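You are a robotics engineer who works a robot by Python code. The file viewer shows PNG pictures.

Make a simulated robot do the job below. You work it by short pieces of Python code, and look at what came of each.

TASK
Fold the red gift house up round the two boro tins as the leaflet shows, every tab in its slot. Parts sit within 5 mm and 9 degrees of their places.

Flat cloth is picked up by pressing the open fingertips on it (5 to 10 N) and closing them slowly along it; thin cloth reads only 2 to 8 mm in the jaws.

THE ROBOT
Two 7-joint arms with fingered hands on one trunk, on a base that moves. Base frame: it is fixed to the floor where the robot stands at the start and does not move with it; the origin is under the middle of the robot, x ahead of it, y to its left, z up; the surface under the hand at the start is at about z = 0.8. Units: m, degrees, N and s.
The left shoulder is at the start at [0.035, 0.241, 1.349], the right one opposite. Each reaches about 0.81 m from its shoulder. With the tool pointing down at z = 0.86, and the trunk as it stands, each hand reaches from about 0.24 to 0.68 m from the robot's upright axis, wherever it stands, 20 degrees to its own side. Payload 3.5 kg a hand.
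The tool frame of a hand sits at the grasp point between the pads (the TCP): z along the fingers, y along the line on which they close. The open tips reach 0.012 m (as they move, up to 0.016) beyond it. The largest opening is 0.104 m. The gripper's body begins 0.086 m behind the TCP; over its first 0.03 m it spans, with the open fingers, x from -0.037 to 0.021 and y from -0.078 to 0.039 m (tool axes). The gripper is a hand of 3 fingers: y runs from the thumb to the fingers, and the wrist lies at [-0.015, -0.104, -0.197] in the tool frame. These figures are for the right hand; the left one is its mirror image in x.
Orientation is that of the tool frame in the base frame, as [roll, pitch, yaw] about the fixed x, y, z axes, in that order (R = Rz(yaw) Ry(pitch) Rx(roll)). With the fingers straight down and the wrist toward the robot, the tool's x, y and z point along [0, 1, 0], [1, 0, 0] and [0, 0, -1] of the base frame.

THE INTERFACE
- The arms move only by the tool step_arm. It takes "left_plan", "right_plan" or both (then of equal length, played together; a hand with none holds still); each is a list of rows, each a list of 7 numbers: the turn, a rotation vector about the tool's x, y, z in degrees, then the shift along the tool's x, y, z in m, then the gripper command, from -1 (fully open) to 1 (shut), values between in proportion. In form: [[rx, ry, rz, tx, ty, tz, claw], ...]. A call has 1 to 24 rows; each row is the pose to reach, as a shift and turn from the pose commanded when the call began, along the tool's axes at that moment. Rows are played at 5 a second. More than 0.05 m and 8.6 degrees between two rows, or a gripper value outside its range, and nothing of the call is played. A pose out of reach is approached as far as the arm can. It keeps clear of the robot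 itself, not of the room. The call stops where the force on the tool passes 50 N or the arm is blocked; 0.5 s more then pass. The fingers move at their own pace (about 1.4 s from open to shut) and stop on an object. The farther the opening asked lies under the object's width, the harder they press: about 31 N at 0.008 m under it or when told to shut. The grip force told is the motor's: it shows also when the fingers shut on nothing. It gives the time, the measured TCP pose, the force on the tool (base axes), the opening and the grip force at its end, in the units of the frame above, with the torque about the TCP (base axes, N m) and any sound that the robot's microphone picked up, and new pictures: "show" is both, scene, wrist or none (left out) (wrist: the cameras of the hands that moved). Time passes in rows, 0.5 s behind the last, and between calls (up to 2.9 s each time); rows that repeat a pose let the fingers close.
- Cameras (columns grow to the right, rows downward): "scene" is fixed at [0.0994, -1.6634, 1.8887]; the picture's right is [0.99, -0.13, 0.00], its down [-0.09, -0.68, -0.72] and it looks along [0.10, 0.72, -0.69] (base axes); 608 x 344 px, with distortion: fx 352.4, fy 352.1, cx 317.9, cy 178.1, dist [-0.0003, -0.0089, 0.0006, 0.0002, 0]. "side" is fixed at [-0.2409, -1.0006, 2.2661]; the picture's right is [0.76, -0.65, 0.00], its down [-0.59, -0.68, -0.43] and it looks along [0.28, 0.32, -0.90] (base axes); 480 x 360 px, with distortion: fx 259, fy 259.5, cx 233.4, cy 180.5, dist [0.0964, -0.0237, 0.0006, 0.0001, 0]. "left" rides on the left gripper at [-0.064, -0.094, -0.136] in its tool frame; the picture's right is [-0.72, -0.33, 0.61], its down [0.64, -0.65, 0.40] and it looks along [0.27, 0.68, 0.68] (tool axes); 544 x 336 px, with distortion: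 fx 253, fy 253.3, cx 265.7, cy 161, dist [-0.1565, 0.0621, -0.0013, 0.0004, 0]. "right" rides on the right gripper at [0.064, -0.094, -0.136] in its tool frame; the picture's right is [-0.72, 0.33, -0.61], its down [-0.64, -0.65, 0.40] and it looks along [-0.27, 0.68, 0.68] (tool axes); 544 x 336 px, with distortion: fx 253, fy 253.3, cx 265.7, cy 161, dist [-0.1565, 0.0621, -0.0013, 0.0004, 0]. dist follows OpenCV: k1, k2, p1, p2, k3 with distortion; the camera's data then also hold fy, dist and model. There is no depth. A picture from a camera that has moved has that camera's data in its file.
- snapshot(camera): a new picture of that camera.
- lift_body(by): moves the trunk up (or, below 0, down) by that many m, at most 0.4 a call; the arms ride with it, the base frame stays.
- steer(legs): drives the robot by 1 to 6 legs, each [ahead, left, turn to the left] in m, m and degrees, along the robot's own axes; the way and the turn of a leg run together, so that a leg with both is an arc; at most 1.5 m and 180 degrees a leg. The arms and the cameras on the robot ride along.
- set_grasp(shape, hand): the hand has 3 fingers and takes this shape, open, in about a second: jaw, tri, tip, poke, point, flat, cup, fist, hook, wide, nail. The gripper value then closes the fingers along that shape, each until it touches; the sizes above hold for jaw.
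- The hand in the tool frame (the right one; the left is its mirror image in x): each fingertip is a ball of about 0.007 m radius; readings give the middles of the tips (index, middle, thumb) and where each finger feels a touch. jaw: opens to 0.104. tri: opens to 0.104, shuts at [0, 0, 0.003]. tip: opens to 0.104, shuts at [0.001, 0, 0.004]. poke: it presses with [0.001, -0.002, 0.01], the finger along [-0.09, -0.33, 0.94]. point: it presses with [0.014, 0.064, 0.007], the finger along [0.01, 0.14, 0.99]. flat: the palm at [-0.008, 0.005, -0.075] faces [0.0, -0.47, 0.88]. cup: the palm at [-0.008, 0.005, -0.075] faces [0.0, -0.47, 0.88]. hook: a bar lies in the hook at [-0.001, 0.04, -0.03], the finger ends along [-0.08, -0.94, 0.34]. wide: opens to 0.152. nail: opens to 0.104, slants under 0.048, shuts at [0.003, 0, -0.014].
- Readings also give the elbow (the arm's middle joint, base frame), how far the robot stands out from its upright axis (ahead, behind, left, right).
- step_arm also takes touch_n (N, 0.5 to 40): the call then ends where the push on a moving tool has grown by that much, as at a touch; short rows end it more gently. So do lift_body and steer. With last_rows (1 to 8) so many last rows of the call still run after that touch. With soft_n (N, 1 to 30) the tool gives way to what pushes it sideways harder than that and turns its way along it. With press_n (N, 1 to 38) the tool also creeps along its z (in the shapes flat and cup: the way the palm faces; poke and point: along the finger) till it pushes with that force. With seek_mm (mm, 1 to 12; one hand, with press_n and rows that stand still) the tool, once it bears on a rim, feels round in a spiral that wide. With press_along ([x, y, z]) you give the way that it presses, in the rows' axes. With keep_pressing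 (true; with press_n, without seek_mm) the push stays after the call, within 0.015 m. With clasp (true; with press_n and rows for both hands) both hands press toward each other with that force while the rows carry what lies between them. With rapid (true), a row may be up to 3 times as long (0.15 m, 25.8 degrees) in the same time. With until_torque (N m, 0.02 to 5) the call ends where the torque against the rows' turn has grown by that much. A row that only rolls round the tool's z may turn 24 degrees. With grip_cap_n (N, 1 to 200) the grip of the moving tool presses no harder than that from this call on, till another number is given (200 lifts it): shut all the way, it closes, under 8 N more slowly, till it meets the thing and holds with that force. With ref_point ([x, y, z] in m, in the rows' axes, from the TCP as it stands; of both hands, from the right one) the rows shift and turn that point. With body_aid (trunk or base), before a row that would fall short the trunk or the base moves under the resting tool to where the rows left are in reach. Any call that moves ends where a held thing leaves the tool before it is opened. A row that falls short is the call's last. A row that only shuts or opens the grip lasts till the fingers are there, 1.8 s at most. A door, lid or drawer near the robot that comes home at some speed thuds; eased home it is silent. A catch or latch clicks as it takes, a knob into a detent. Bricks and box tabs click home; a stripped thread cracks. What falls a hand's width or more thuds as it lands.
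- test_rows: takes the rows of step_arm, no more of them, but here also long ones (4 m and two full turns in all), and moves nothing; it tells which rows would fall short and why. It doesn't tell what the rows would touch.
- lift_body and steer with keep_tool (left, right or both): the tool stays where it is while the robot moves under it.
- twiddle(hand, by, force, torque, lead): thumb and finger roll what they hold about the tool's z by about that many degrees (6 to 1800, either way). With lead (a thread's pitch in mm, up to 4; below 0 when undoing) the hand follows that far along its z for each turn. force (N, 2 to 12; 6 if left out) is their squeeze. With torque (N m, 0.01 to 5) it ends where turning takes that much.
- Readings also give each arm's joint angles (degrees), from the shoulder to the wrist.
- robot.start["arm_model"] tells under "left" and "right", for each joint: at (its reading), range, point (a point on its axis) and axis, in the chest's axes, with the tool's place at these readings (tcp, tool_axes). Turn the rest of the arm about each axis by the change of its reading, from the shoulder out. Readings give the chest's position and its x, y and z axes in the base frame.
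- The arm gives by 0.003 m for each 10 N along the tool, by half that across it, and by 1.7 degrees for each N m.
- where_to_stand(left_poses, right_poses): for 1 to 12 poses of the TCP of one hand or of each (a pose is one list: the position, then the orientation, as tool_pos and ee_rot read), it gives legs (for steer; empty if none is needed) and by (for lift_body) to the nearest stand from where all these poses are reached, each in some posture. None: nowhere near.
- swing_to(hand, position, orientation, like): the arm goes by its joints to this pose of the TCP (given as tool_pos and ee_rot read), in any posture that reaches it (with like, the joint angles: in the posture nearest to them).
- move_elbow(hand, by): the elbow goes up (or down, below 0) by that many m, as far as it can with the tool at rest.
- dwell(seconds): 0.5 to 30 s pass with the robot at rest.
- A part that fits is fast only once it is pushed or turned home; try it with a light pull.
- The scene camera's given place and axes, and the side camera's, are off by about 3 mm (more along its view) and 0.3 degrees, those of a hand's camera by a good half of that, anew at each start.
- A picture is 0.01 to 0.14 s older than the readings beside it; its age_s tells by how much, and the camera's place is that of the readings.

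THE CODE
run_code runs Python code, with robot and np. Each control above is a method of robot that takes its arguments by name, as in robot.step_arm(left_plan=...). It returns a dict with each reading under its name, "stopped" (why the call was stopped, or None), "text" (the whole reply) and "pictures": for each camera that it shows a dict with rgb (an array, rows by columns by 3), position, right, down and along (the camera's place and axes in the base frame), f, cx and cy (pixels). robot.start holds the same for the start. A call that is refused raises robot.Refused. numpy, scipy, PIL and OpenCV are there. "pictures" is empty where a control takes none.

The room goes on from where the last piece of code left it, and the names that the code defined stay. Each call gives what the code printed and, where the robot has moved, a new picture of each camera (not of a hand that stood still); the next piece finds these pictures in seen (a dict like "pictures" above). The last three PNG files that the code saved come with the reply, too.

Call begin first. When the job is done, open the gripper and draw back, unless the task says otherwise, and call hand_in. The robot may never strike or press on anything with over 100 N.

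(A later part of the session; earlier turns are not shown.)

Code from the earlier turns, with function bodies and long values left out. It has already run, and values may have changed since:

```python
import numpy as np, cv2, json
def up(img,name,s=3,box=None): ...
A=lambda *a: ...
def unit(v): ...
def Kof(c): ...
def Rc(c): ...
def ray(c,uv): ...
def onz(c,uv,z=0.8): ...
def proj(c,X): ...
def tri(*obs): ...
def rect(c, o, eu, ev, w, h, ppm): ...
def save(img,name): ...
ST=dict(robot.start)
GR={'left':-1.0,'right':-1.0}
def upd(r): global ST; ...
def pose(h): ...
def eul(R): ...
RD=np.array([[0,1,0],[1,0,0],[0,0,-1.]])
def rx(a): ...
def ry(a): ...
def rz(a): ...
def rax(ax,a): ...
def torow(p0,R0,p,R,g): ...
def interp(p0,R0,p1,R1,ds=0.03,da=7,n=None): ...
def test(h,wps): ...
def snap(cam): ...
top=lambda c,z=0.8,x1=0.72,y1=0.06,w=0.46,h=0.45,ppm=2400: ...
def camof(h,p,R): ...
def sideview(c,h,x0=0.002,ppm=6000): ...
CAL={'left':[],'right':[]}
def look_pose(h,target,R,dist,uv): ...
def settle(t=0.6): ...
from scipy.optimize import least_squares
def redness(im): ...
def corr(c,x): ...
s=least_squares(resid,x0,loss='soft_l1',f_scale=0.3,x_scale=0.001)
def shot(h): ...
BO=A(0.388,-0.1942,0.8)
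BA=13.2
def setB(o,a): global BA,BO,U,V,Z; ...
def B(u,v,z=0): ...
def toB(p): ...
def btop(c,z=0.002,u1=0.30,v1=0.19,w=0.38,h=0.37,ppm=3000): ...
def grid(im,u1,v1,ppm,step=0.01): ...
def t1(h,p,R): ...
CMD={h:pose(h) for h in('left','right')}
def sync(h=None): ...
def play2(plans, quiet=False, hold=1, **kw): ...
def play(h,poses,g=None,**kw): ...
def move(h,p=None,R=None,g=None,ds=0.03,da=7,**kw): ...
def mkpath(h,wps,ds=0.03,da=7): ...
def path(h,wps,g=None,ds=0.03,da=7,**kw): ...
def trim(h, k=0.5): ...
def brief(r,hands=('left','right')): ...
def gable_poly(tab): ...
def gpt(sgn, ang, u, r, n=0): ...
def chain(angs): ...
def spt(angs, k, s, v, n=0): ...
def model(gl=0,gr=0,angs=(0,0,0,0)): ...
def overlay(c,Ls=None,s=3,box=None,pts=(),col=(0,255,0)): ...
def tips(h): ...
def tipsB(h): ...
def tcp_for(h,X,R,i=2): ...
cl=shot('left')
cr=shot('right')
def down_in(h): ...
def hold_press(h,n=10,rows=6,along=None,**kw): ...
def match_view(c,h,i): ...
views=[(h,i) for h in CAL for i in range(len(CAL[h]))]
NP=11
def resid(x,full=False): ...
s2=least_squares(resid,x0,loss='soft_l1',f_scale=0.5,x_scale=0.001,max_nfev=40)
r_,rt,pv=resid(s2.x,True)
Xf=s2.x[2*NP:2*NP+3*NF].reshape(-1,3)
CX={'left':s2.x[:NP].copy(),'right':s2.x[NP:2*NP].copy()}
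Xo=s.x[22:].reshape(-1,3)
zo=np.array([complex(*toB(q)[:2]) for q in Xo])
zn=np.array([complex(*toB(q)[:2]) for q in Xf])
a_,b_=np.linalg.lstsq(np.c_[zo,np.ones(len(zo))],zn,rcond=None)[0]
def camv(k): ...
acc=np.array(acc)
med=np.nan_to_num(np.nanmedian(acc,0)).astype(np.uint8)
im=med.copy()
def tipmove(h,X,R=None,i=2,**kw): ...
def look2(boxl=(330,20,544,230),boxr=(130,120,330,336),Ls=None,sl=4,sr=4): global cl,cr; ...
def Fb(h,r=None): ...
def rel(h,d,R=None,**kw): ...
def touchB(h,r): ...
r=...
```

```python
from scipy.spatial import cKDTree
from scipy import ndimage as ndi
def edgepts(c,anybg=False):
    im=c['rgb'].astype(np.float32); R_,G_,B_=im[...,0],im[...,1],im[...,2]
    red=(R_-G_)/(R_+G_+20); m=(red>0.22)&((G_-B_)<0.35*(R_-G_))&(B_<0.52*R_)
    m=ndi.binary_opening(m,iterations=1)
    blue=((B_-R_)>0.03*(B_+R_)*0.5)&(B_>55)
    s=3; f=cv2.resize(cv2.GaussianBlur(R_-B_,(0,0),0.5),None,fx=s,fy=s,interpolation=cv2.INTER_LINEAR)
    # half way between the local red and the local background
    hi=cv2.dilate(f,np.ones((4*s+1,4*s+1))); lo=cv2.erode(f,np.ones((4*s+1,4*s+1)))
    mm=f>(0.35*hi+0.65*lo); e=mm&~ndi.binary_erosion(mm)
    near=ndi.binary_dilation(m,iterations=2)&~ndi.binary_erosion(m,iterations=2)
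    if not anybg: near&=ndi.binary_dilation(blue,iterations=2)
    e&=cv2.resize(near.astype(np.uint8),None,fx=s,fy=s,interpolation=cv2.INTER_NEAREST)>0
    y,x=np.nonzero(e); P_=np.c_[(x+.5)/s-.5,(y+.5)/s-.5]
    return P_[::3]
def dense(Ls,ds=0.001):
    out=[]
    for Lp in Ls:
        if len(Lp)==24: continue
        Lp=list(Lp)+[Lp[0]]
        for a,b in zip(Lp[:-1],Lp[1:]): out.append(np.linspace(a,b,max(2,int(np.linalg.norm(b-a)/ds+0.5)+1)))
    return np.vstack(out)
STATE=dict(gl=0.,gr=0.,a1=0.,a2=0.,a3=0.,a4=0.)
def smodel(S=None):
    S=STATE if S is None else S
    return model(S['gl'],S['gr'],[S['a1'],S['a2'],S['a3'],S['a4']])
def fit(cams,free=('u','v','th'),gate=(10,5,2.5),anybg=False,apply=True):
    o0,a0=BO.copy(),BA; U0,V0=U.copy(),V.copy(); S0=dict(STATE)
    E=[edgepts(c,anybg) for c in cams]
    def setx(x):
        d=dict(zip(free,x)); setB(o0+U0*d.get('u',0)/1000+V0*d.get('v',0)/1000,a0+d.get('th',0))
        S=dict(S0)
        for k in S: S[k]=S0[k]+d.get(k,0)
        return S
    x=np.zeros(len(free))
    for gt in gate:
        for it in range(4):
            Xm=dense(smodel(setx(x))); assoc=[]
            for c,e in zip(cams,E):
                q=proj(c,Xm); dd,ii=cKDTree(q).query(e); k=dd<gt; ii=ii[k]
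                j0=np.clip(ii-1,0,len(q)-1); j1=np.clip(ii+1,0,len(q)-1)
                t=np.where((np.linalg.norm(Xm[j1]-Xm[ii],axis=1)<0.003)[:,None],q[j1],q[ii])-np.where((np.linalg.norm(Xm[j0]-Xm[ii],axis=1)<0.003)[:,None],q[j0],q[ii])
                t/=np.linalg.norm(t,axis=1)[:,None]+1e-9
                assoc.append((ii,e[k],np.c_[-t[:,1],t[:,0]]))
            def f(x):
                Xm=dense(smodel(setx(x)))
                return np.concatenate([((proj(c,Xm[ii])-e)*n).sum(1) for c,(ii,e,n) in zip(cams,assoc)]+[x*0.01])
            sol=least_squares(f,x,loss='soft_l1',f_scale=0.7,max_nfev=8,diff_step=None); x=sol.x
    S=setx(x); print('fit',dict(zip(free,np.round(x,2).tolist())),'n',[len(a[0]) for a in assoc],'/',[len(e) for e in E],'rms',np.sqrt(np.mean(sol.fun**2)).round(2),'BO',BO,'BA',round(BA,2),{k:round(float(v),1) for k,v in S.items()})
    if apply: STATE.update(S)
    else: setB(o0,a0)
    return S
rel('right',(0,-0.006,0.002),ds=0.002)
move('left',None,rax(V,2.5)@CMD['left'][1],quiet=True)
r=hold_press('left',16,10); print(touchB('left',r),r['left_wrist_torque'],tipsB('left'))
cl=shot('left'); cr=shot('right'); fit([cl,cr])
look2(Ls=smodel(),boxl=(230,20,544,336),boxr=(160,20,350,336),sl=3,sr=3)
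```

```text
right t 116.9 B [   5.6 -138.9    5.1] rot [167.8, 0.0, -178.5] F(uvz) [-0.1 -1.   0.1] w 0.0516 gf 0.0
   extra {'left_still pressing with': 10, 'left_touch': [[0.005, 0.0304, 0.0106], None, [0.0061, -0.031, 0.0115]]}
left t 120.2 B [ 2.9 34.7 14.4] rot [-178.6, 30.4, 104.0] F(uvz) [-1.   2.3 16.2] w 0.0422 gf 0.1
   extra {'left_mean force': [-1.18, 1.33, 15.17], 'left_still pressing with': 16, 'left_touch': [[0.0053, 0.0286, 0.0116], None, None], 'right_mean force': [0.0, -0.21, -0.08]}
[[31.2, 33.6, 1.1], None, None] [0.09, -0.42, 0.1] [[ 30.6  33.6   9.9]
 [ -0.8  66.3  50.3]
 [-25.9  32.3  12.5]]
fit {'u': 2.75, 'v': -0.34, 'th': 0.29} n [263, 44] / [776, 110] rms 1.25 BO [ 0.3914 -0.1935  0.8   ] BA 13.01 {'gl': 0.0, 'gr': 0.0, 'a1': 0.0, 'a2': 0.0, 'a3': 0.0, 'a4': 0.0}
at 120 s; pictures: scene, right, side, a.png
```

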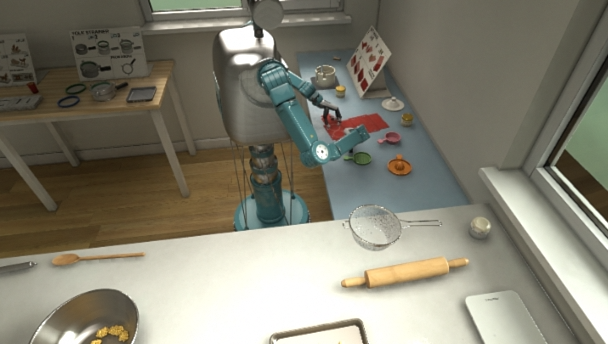

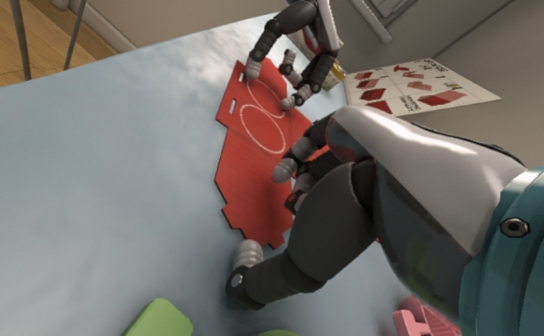

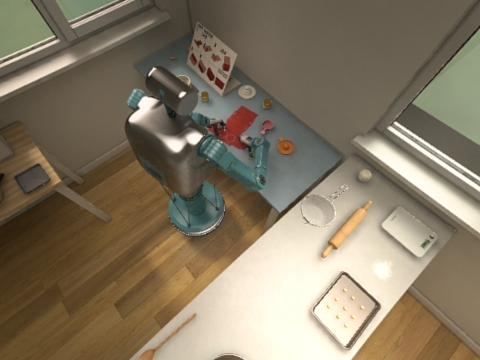

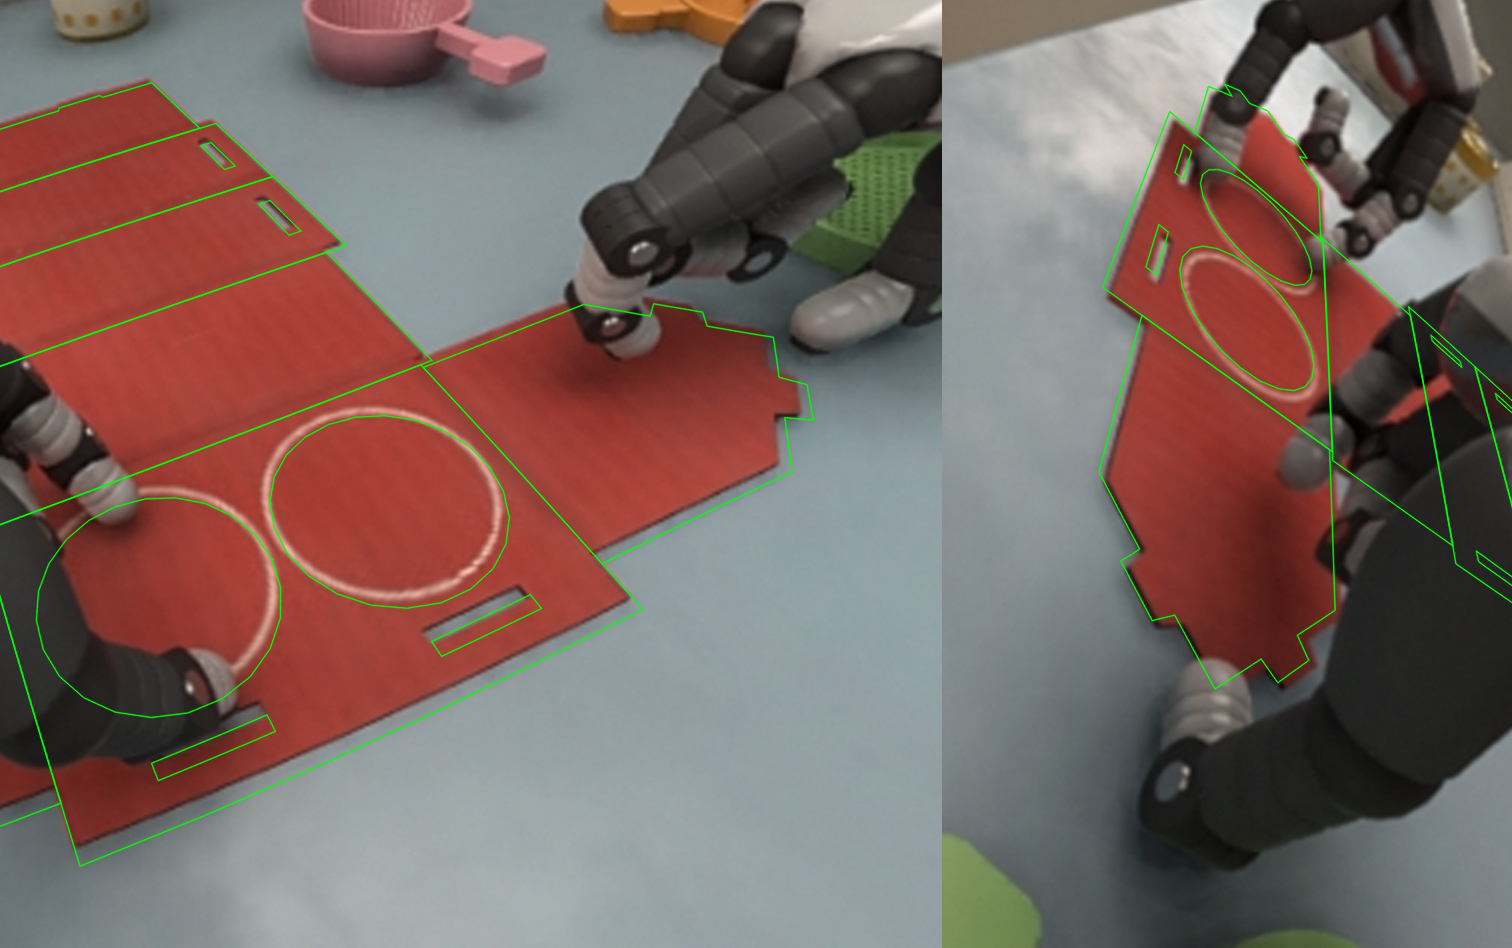

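```python
def Tb(h,r=None):
    r=ST if r is None else r
    F=A(r[h+'_wrist_torque']); return np.round([F@U,F@V,F[2]],3)
def level(h,n=14,tries=4):
    for k in range(tries):
        tv=Tb(h)[1]
        if abs(tv)<0.15 and k>0: break
        al=down_in(h); p0,R0=CMD[h]
        a=float(np.clip(tv*3.0,-1.2,1.2))
        row=torow(p0,R0,p0,rax(V,a)@R0,GR[h])
        r=upd(robot.step_arm(**{h+'_plan':[row]*6},press_n=n,press_along=al,keep_pressing=True)); sync(h)
        print(a,Tb(h),Fb(h,r),touchB(h,r),tipsB(h)[[0,2]].tolist())
level('left')
cl=shot('left'); cr=shot('right'); fit([cl]); fit([cr]); fit([cl,cr])
def showedges(c,im,s,anybg=False):
    for q in edgepts(c,anybg): cv2.circle(im,(int((q[0]+.5)*s),int((q[1]+.5)*s)),1,(0,255,255),-1)
    return im
save(np.hstack([showedges(cl,overlay(cl,smodel(),3),3)[:,300:],showedges(cr,overlay(cr,smodel(),3),3)[:,480:1000]]),'a.png')
```

```text
-1.2 [ 0.04  -0.184 -0.04 ] [-2.   1.9 14.1] [[28.4, 35.1, 1.7], None, [-32.7, 34.4, 1.8]] [[26.0, 34.7, 9.7], [-30.5, 33.9, 11.6]]
-0.552 [ 0.005 -0.155  0.1  ] [-1.6  2.2 14.2] [[26.7, 34.3, 2.3], None, [-32.1, 34.3, 2.0]] [[26.4, 34.6, 10.2], [-30.1, 33.8, 11.5]]
-0.46499999999999997 [-0.009  0.228 -0.06 ] [-0.6  2.  14.1] [[27.6, 34.3, 2.2], None, [-33.1, 34.5, 1.8]] [[27.2, 33.9, 10.0], [-30.0, 33.0, 11.8]]
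0.684 [0.015 0.109 0.02 ] [ 0.5  1.1 13.9] [[28.0, 35.7, 2.2], None, [-32.9, 35.6, 1.5]] [[26.7, 34.3, 11.1], [-29.6, 34.8, 12.3]]
fit {'u': 3.45, 'v': 0.28, 'th': -0.05} n [764] / [771] rms 0.59 BO [ 0.3947 -0.1924  0.8   ] BA 12.97 {'gl': 0.0, 'gr': 0.0, 'a1': 0.0, 'a2': 0.0, 'a3': 0.0, 'a4': 0.0}
fit {'u': -0.02, 'v': -0.01, 'th': -0.03} n [113] / [116] rms 1.68 BO [ 0.3947 -0.1924  0.8   ] BA 12.94 {'gl': 0.0, 'gr': 0.0, 'a1': 0.0, 'a2': 0.0, 'a3': 0.0, 'a4': 0.0}
fit {'u': -0.0, 'v': -0.0, 'th': -0.0} n [764, 113] / [771, 116] rms 0.83 BO [ 0.3947 -0.1924  0.8   ] BA 12.94 {'gl': 0.0, 'gr': 0.0, 'a1': 0.0, 'a2': 0.0, 'a3': 0.0, 'a4': 0.0}
at 127 s; pictures: scene, side, a.png
```

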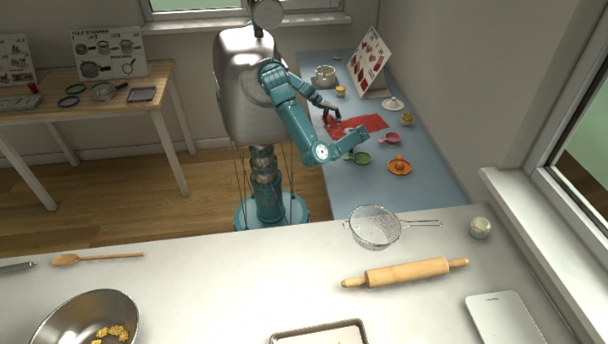

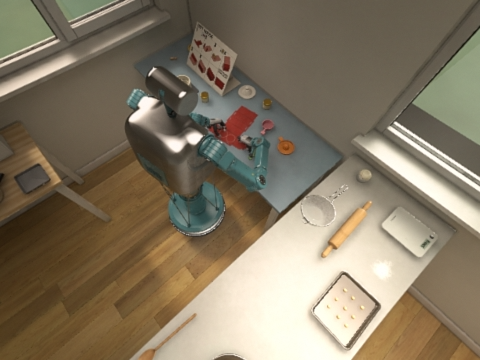

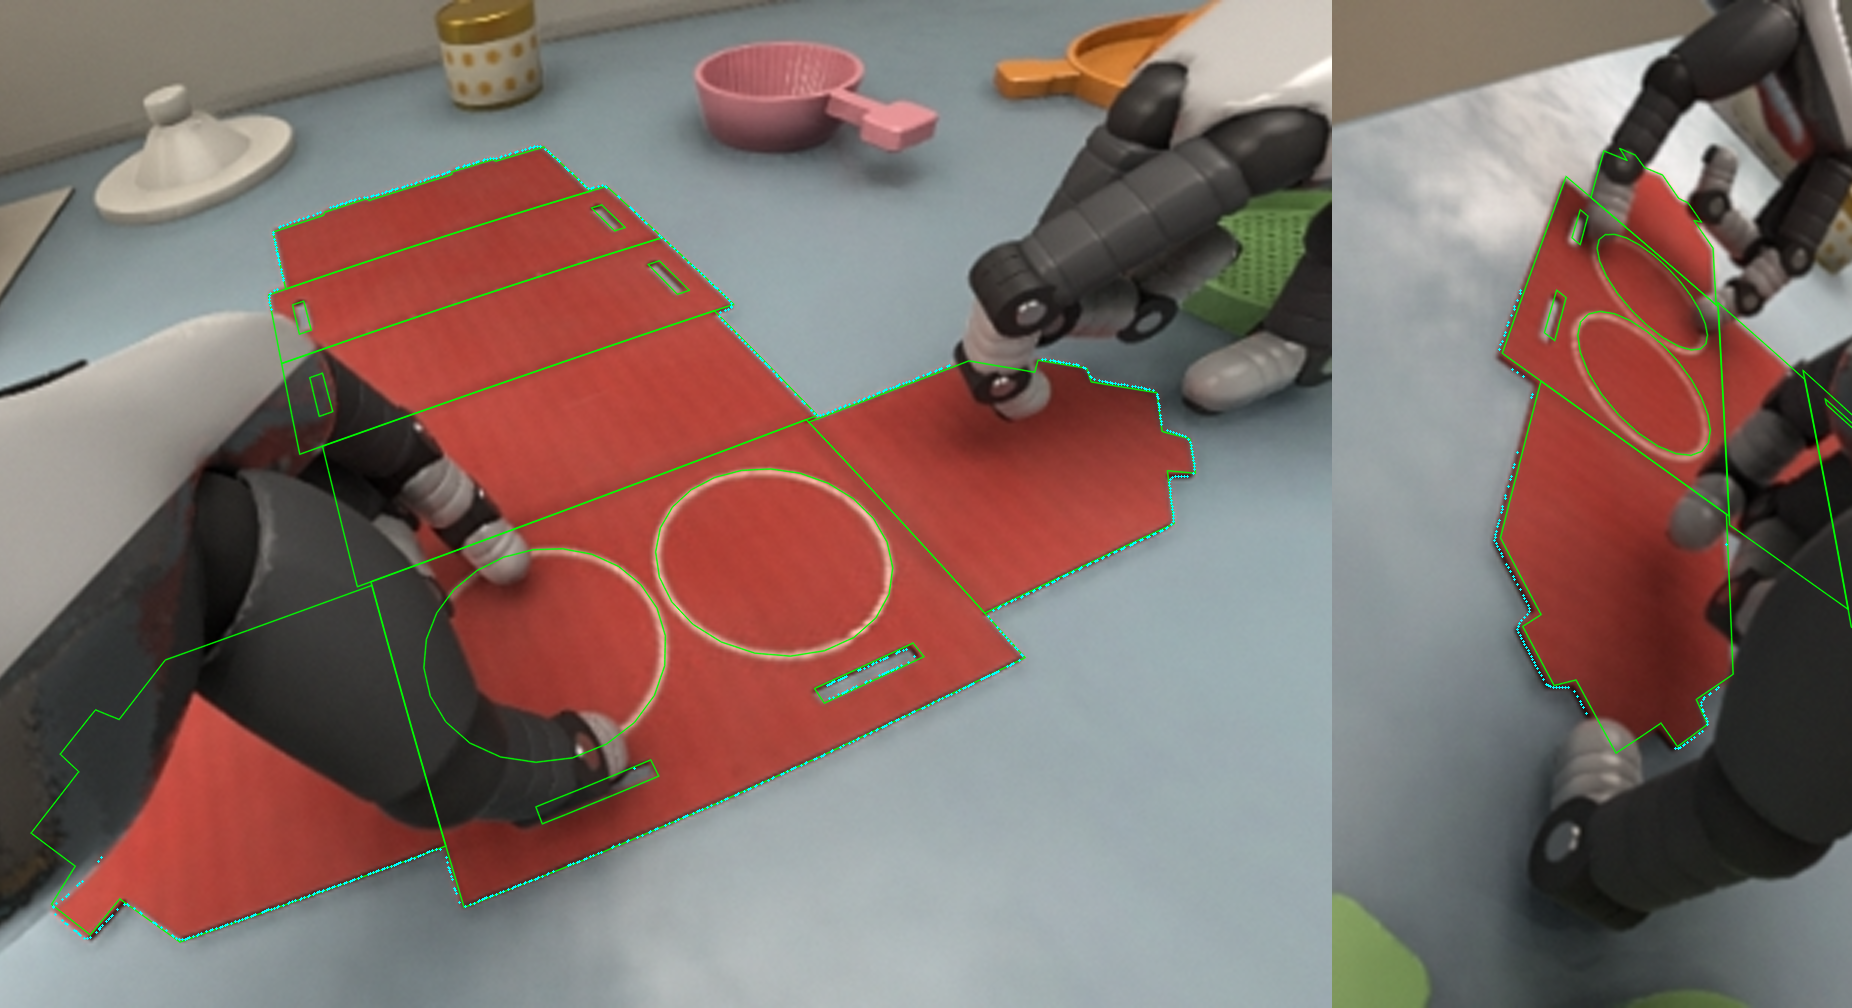

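```python
def gn(f,x,it=3,fs=0.7):
    for k in range(it):
        r0=f(x); J=np.array([(f(x+0.05*e)-r0)/0.05 for e in np.eye(len(x))]).T
        w=1/(1+(r0/fs)**2)**0.5
        x=x-np.linalg.solve(J.T@(J*w[:,None])+1e-3*np.eye(len(x)),J.T@(w*r0))
    return x,f(x)
def fit(cams,free=('u','v','th'),gate=(10,5,2.5),anybg=False,apply=True):
    o0,a0=BO.copy(),BA; U0,V0=U.copy(),V.copy(); S0=dict(STATE)
    E=[edgepts(c,anybg) for c in cams]
    def setx(x):
        d=dict(zip(free,x)); setB(o0+U0*d.get('u',0)/1000+V0*d.get('v',0)/1000,a0+d.get('th',0))
        S=dict(S0)
        for k in S: S[k]=S0[k]+d.get(k,0)
        return S
    x=np.zeros(len(free))
    try:
      for gt in gate:
        for it in range(3):
            Xm=dense(smodel(setx(x))); assoc=[]
            for c,e in zip(cams,E):
                q=proj(c,Xm); dd,ii=cKDTree(q).query(e); k=dd<gt; ii=ii[k]
                j0=np.clip(ii-1,0,len(q)-1); j1=np.clip(ii+1,0,len(q)-1)
                t=np.where((np.linalg.norm(Xm[j1]-Xm[ii],axis=1)<0.003)[:,None],q[j1],q[ii])-np.where((np.linalg.norm(Xm[j0]-Xm[ii],axis=1)<0.003)[:,None],q[j0],q[ii])
                t/=np.linalg.norm(t,axis=1)[:,None]+1e-9
                assoc.append((ii,e[k],np.c_[-t[:,1],t[:,0]]))
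            def f(x):
                Xm=dense(smodel(setx(x)))
                return np.concatenate([((proj(c,Xm[ii])-e)*n).sum(1) for c,(ii,e,n) in zip(cams,assoc) if len(ii)]+[x*0.01])
            x,res=gn(f,x,2,max(0.7,gt/3))
    except Exception as ex:
        setB(o0,a0); print('fit failed',ex); return STATE
    S=setx(x); print('fit',dict(zip(free,np.round(x,2).tolist())),'n',[len(a[0]) for a in assoc],'/',[len(e) for e in E],'rms',np.sqrt(np.mean(res**2)).round(2),'BO',BO,'BA',round(BA,2),{k:round(float(v),1) for k,v in S.items()})
    if apply: STATE.update(S)
    else: setB(o0,a0)
    return S
def dense(Ls,ds=0.001):
    out=[]
    for Lp in Ls:
        if len(Lp)==24: continue
        Lp=list(Lp)+[Lp[0]]
        for a,b in zip(Lp[:-1],Lp[1:]): out.append(np.linspace(a,b,max(2,int(np.linalg.norm(b-a)/ds+0.4321)+1)))
    return np.vstack(out)
fit([cr],apply=False); fit([cl,cr])
tipmove('right',B(-0.001,-0.175,0.011),ds=0.002,quiet=True)
r=tipmove('right',B(-0.001,-0.175,0.005),ds=0.001,touch_n=1.5); print(tipsB('right')[2])
r=rel('right',(0,0.008,0),ds=0.001,touch_n=3); print(tipsB('right')[2],touchB('right',r))
def arc_rows(h,sg,a0,a1,n,dr=0,i=2):
    # carry the tool round the gable's hinge, orientation kept
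    p0,R0=CMD[h]; ap0=gpt(sg,a0,0,0.0985)
    return [(p0+gpt(sg,a,0,0.0985+dr*k/n)-ap0,R0) for k,a in enumerate(np.linspace(a0,a1,n+1)) if k>0]
r=play('right',arc_rows('right',-1,0,10,8),press_n=3,press_along=list(map(float,CMD['right'][1].T@V)))
print(tipsB('right')[2],touchB('right',r))
look2(Ls=smodel(),boxl=(330,20,544,260),boxr=(160,100,350,336))
```

```text
fit {'u': -1.25, 'v': -1.74, 'th': 0.06} n [116] / [116] rms 0.7 BO [ 0.3938 -0.1944  0.8   ] BA 13.0 {'gl': 0.0, 'gr': 0.0, 'a1': 0.0, 'a2': 0.0, 'a3': 0.0, 'a4': 0.0}
fit {'u': -0.04, 'v': -0.15, 'th': -0.04} n [764, 115] / [771, 116] rms 0.81 BO [ 0.3947 -0.1926  0.8   ] BA 12.9 {'gl': 0.0, 'gr': 0.0, 'a1': 0.0, 'a2': 0.0, 'a3': 0.0, 'a4': 0.0}
STOPPED: stopped in row 6 (right hand): the force on the tool changed by as much as was asked; the commanded pose now lies on the row's line, as far along as the tool got
right t 130.0 B [   7.  -140.9    3.9] rot [167.9, 0.0, -178.6] F(uvz) [-0.7 -0.7  1. ] w 0.0525 gf 0.0
   extra {'left_still pressing with': 14, 'left_touch': [[0.0053, 0.0302, 0.0103], None, [0.0063, -0.0312, 0.0112]], 'right_touch': [None, None, [-0.002, -0.0312, -0.0029]], 'stopped in row 6 (right hand)': "the force on the tool changed by as much as was asked; the commanded pose now lies on the row's line, as far along as the tool got"}
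[  -0.3 -175.3    8.6]
STOPPED: stopped in row 7 (right hand): the force on the tool changed by as much as was asked; the commanded pose now lies on the row's line, as far along as the tool got
right t 132.0 B [   5.9 -137.3    3.2] rot [167.9, 0.0, -178.5] F(uvz) [-0.  -2.9  0.3] w 0.0524 gf 0.1
   extra {'left_still pressing with': 14, 'left_touch': [[0.0065, 0.0303, 0.011], None, [0.0063, -0.0314, 0.0121]], 'right_touch': [None, None, [-0.0017, -0.0313, -0.002]], 'stopped in row 7 (right hand)': "the force on the tool changed by as much as was asked; the commanded pose now lies on the row's line, as far along as the tool got"}
[  -1.3 -171.7    7.9] [None, None, [1.5, -168.0, -1.4]]
right t 134.1 B [   6.  -134.2   21.2] rot [167.9, 0.0, -178.5] F(uvz) [ 1.1 -2.2  0. ] w 0.0514 gf 0.0
   extra {'left_still pressing with': 14, 'left_touch': [[0.0046, 0.0289, 0.0113], None, [0.0061, -0.0309, 0.0112]], 'right_touch': [None, None, [-0.0004, -0.0302, -0.0043]]}
[  -2.2 -168.6   26.4] [None, None, [0.4, -164.1, 19.1]]
at 134 s; pictures: scene, right, side, a.png
```

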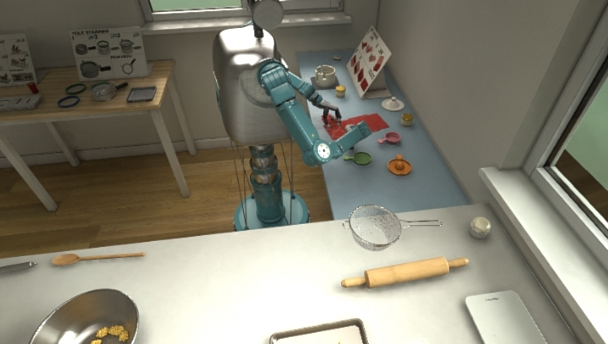

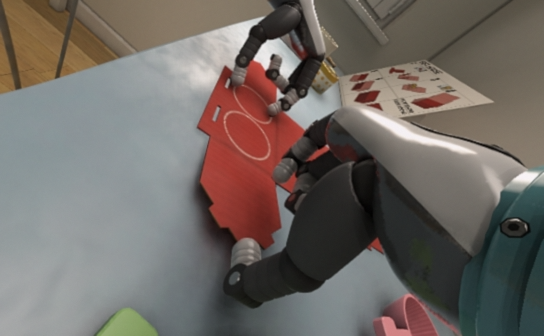

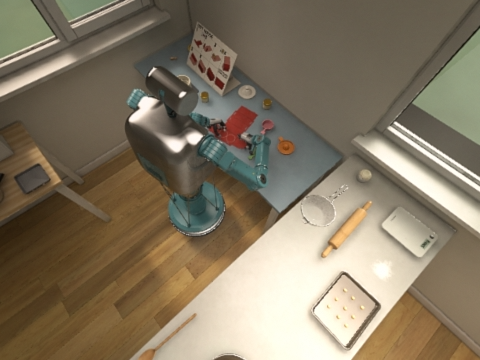

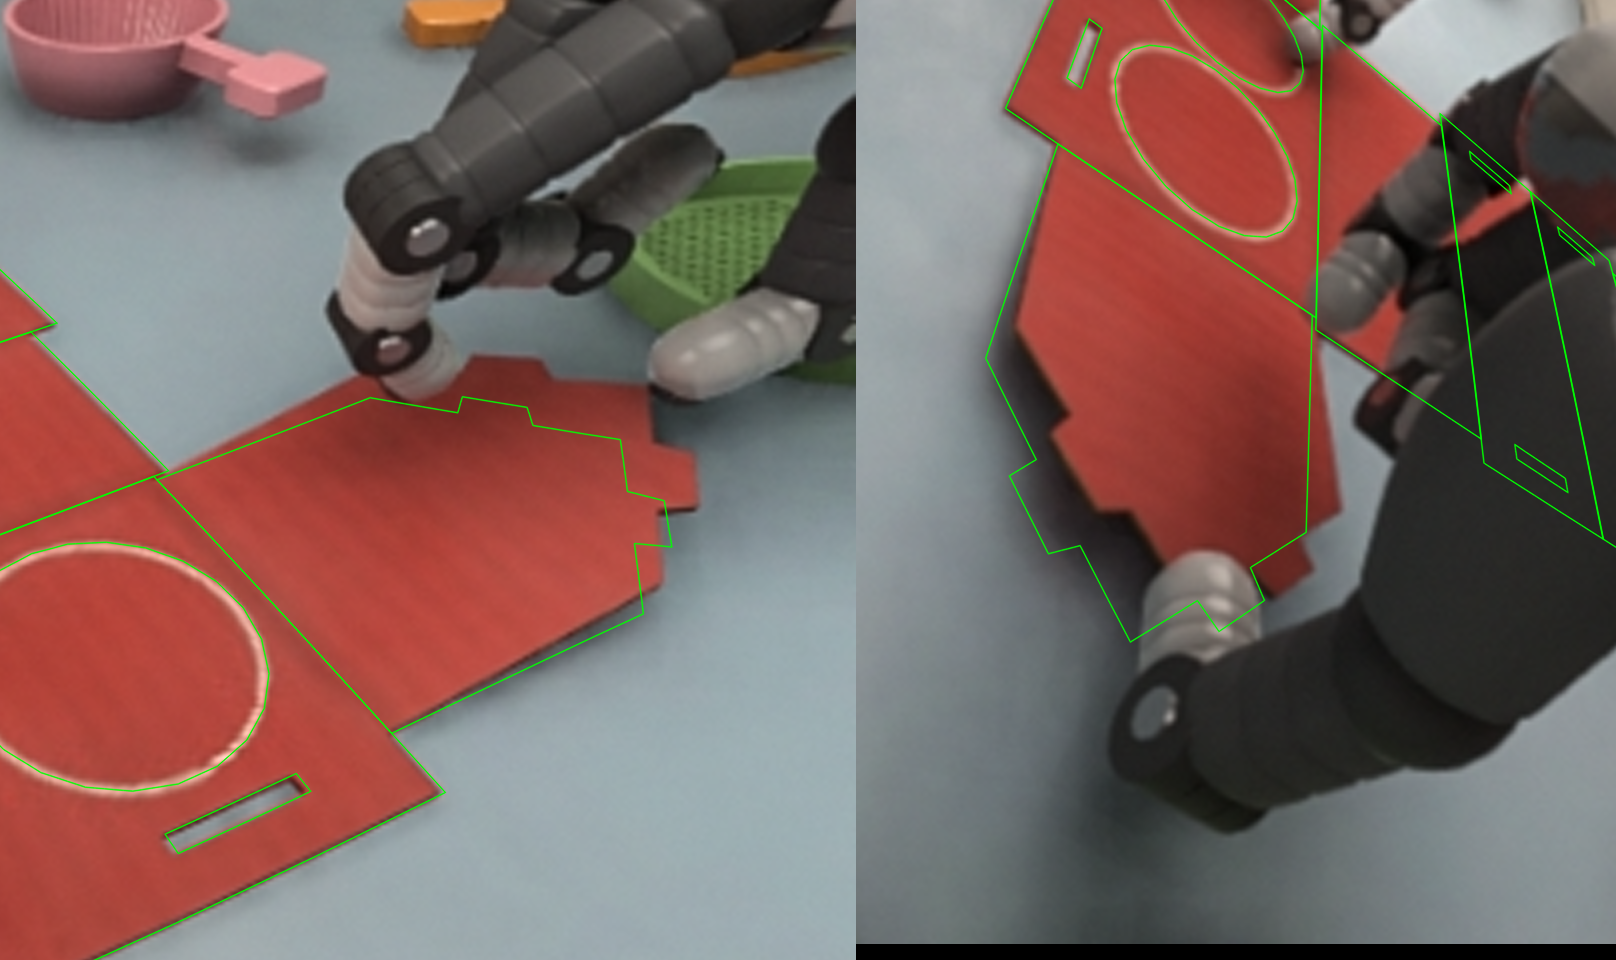

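```python
def carry(h,sg,a0,a1,n=8,pn=2.5):
    am=np.radians((a0+a1)/2); d=-(sg*V*np.cos(am)+Z*np.sin(am))
    r=play(h,arc_rows(h,sg,a0,a1,n),press_n=pn,press_along=list(map(float,CMD[h][1].T@d)),quiet=True)
    t=touchB(h,r); print(a1,r['stopped'],tipsB(h)[2],t,Fb(h,r))
    return r,t
for a0,a1 in[(10,25),(25,40),(40,55)]:
    r,t=carry('right',-1,a0,a1)
    if not t or t[2] is None: break
STATE['gr']=a1
cl=shot('left'); fit([cl],('u','v','th','gr'))
look2(Ls=smodel(),boxl=(300,0,544,260),boxr=(130,60,350,336),sl=3.5,sr=3.5)
```

```text
25 None [  -2.9 -156.9   48.3] [] [ 0.8 -0.4  0. ]
fit {'u': 0.02, 'v': -0.01, 'th': -0.09, 'gr': -24.44} n [776] / [784] rms 0.57 BO [ 0.3947 -0.1926  0.8   ] BA 12.81 {'gl': 0.0, 'gr': 0.6, 'a1': 0.0, 'a2': 0.0, 'a3': 0.0, 'a4': 0.0}
at 136 s; pictures: scene, right, side, a.png
```

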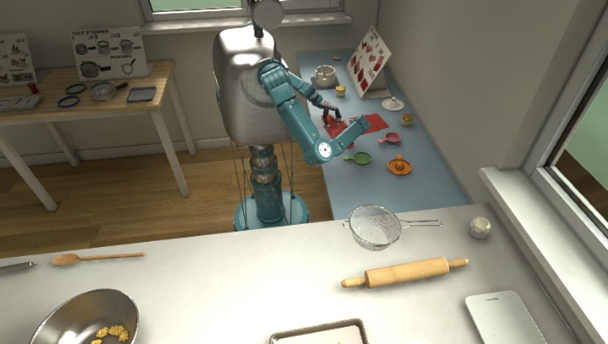

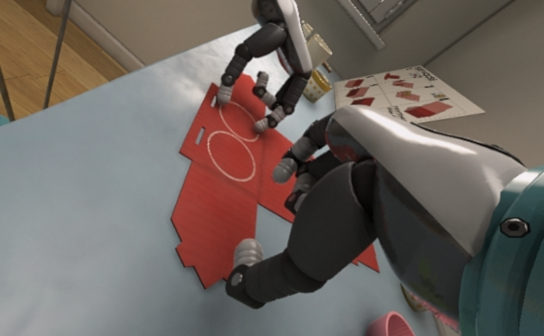

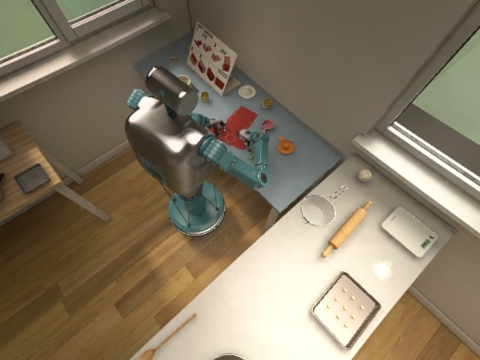

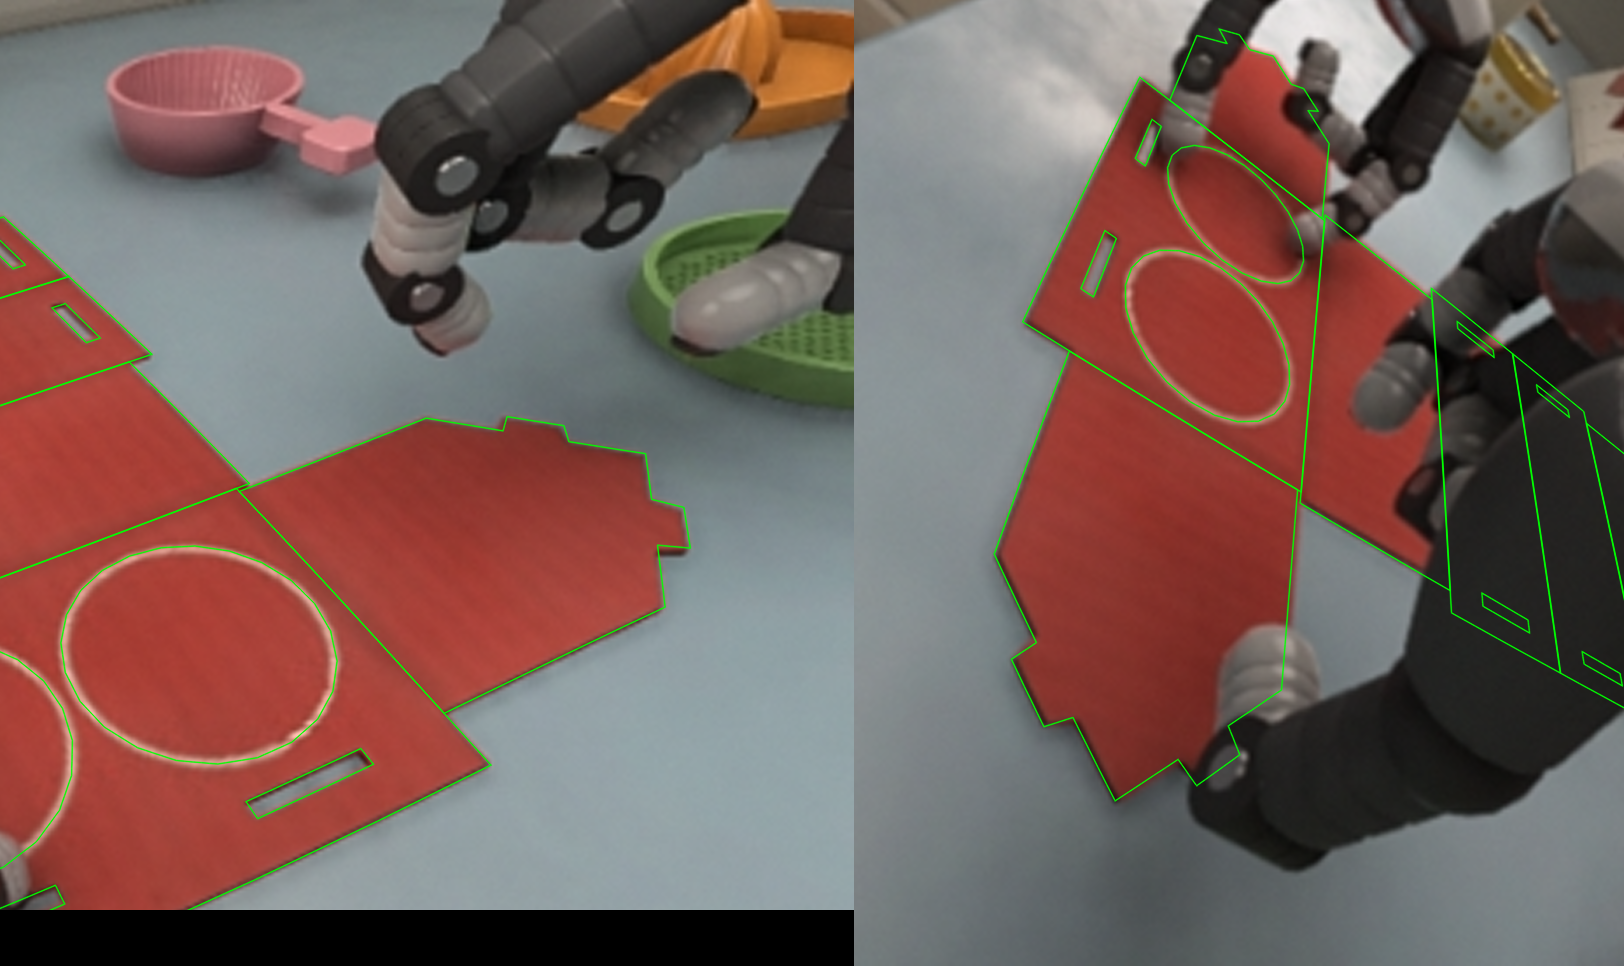

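```python
STATE['gr']=0.
def nail_to_edge(h,X,R,dirv,gap=0.008):
    # X: edge point on the table; thumb nail comes down 'gap' outside it and slides along dirv
    S_=A(X)-unit(dirv)*(gap+0.0005)
    tipmove(h,S_+Z*0.03,R,quiet=True); tipmove(h,S_+Z*0.0125,R,ds=0.005,quiet=True)
    r=tipmove(h,S_+Z*0.004,R,ds=0.001,touch_n=1.8,quiet=True); print('down',r['stopped'] is not None,tipsB(h)[2],Fb(h,r))
    r=move(h,CMD[h][0]+unit(dirv)*0.009,ds=0.001,touch_n=3,quiet=True); print('edge',r['stopped'] is not None,tipsB(h)[2],Fb(h,r),touchB(h,r))
    return r
def lift_gable(h,sg,a1=60,pn=4.5,nose=12):
    p0,R0=CMD[h]; ap0=gpt(sg,0,0,0.0985); rows=[]
    angs=np.r_[np.linspace(0,12,7)[1:],np.linspace(12,a1,15)[1:]]
    for a in angs:
        T=rax(-sg*U,nose*np.clip((a-2)/10,0,1))
        rows.append((gpt(sg,a,0,0.0985)+T@(p0-ap0),T@R0))
    am=np.radians(22); d=-(sg*V*np.cos(am)+Z*np.sin(am))
    r=play(h,rows,press_n=pn,press_along=list(map(float,R0.T@d)),quiet=True)
    print(r['stopped'],tipsB(h)[2],touchB(h,r),Fb(h,r)); return r
RN_r=rz(BA+78)@ry(-12)@RD
nail_to_edge('right',B(-0.001,-0.167),RN_r,V)
r=lift_gable('right',-1)
STATE['gr']=60.
cl=shot('left'); fit([cl],('u','v','th','gr'))
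look2(Ls=smodel(),boxl=(300,0,544,260),boxr=(130,60,350,336),sl=3.5,sr=3.5)
```

```text
down True [   1.3 -174.6    7.3] [-0.6 -0.1  0. ]
edge True [   1.8 -170.6    7.8] [-0.6 -2.   1.5] [None, None, [3.7, -167.4, 1.3]]
None [   1.1 -115.1   88. ] [] [0.3 0.8 0.7]
fit {'u': -0.66, 'v': -0.17, 'th': -0.02, 'gr': 5.25} n [581] / [800] rms 0.53 BO [ 0.3941 -0.1929  0.8   ] BA 12.78 {'gl': 0.0, 'gr': 65.3, 'a1': 0.0, 'a2': 0.0, 'a3': 0.0, 'a4': 0.0}
at 147 s; pictures: scene, right, left, side, a.png
```

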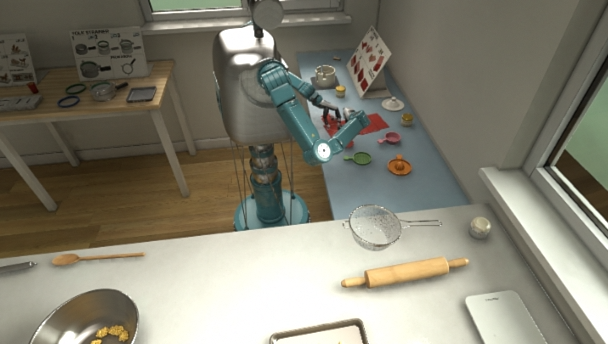

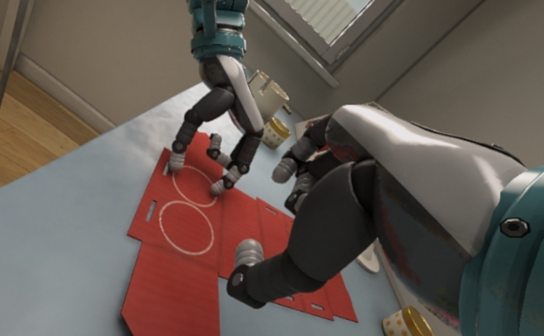

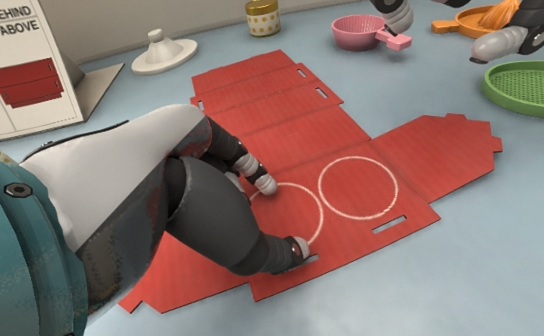

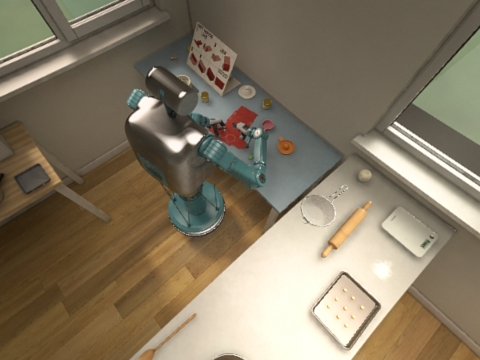

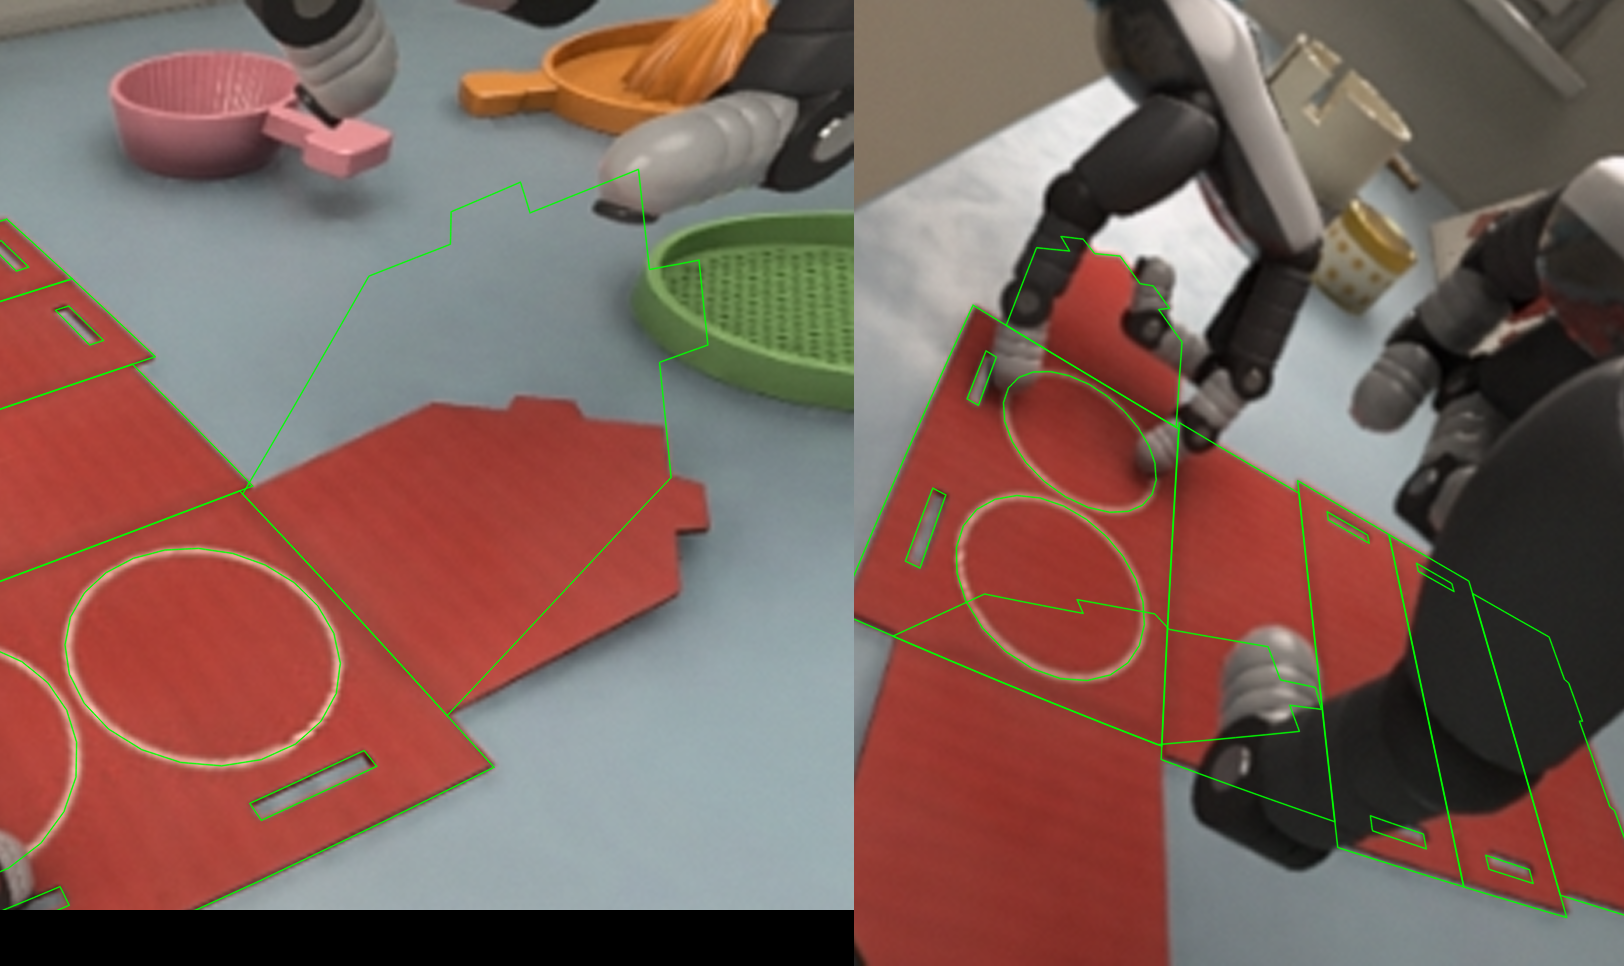

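```python
STATE['gr']=5.
cl=shot('left'); cr=shot('right'); fit([cl],('u','v','th','gr')); fit([cr],('u','v','th','gr'),apply=False)
print(toB(gpt(-1,STATE['gr'],0,0.0985,0.001)))
tipmove('right',B(0,-0.185,0.06),RN_r); tipmove('right',B(0,-0.178,0.02),RN_r,ds=0.01)
look2(Ls=smodel(),boxl=(330,20,544,260),boxr=(160,100,350,336))
```

```text
fit {'u': 0.01, 'v': -0.04, 'th': 0.01, 'gr': 1.73} n [794] / [805] rms 0.56 BO [ 0.3941 -0.193   0.8   ] BA 12.79 {'gl': 0.0, 'gr': 6.7, 'a1': 0.0, 'a2': 0.0, 'a3': 0.0, 'a4': 0.0}
fit {'u': 0.4, 'v': 0.73, 'th': 0.17, 'gr': 1.13} n [312] / [312] rms 0.6 BO [ 0.3943 -0.1922  0.8   ] BA 12.97 {'gl': 0.0, 'gr': 7.9, 'a1': 0.0, 'a2': 0.0, 'a3': 0.0, 'a4': 0.0}
[-0.     -0.1664  0.0116]
right t 148.6 B [   6.8 -148.4   56.4] rot [168.0, -0.1, -179.1] F(uvz) [1.5 0.2 0. ] w 0.0525 gf 0.0
   extra {'left_still pressing with': 14, 'left_touch': [[0.0054, 0.029, 0.011], None, [0.0055, -0.0311, 0.0109]]}
right t 150.6 B [   8.9 -141.3   17.5] rot [167.9, -0.1, -179.1] F(uvz) [0.3 0.1 0.1] w 0.0525 gf 0.1
   extra {'left_still pressing with': 14, 'left_touch': [[0.0051, 0.03, 0.0109], None, [0.006, -0.0311, 0.0111]]}
at 151 s; pictures: scene, right, side, a.png
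```

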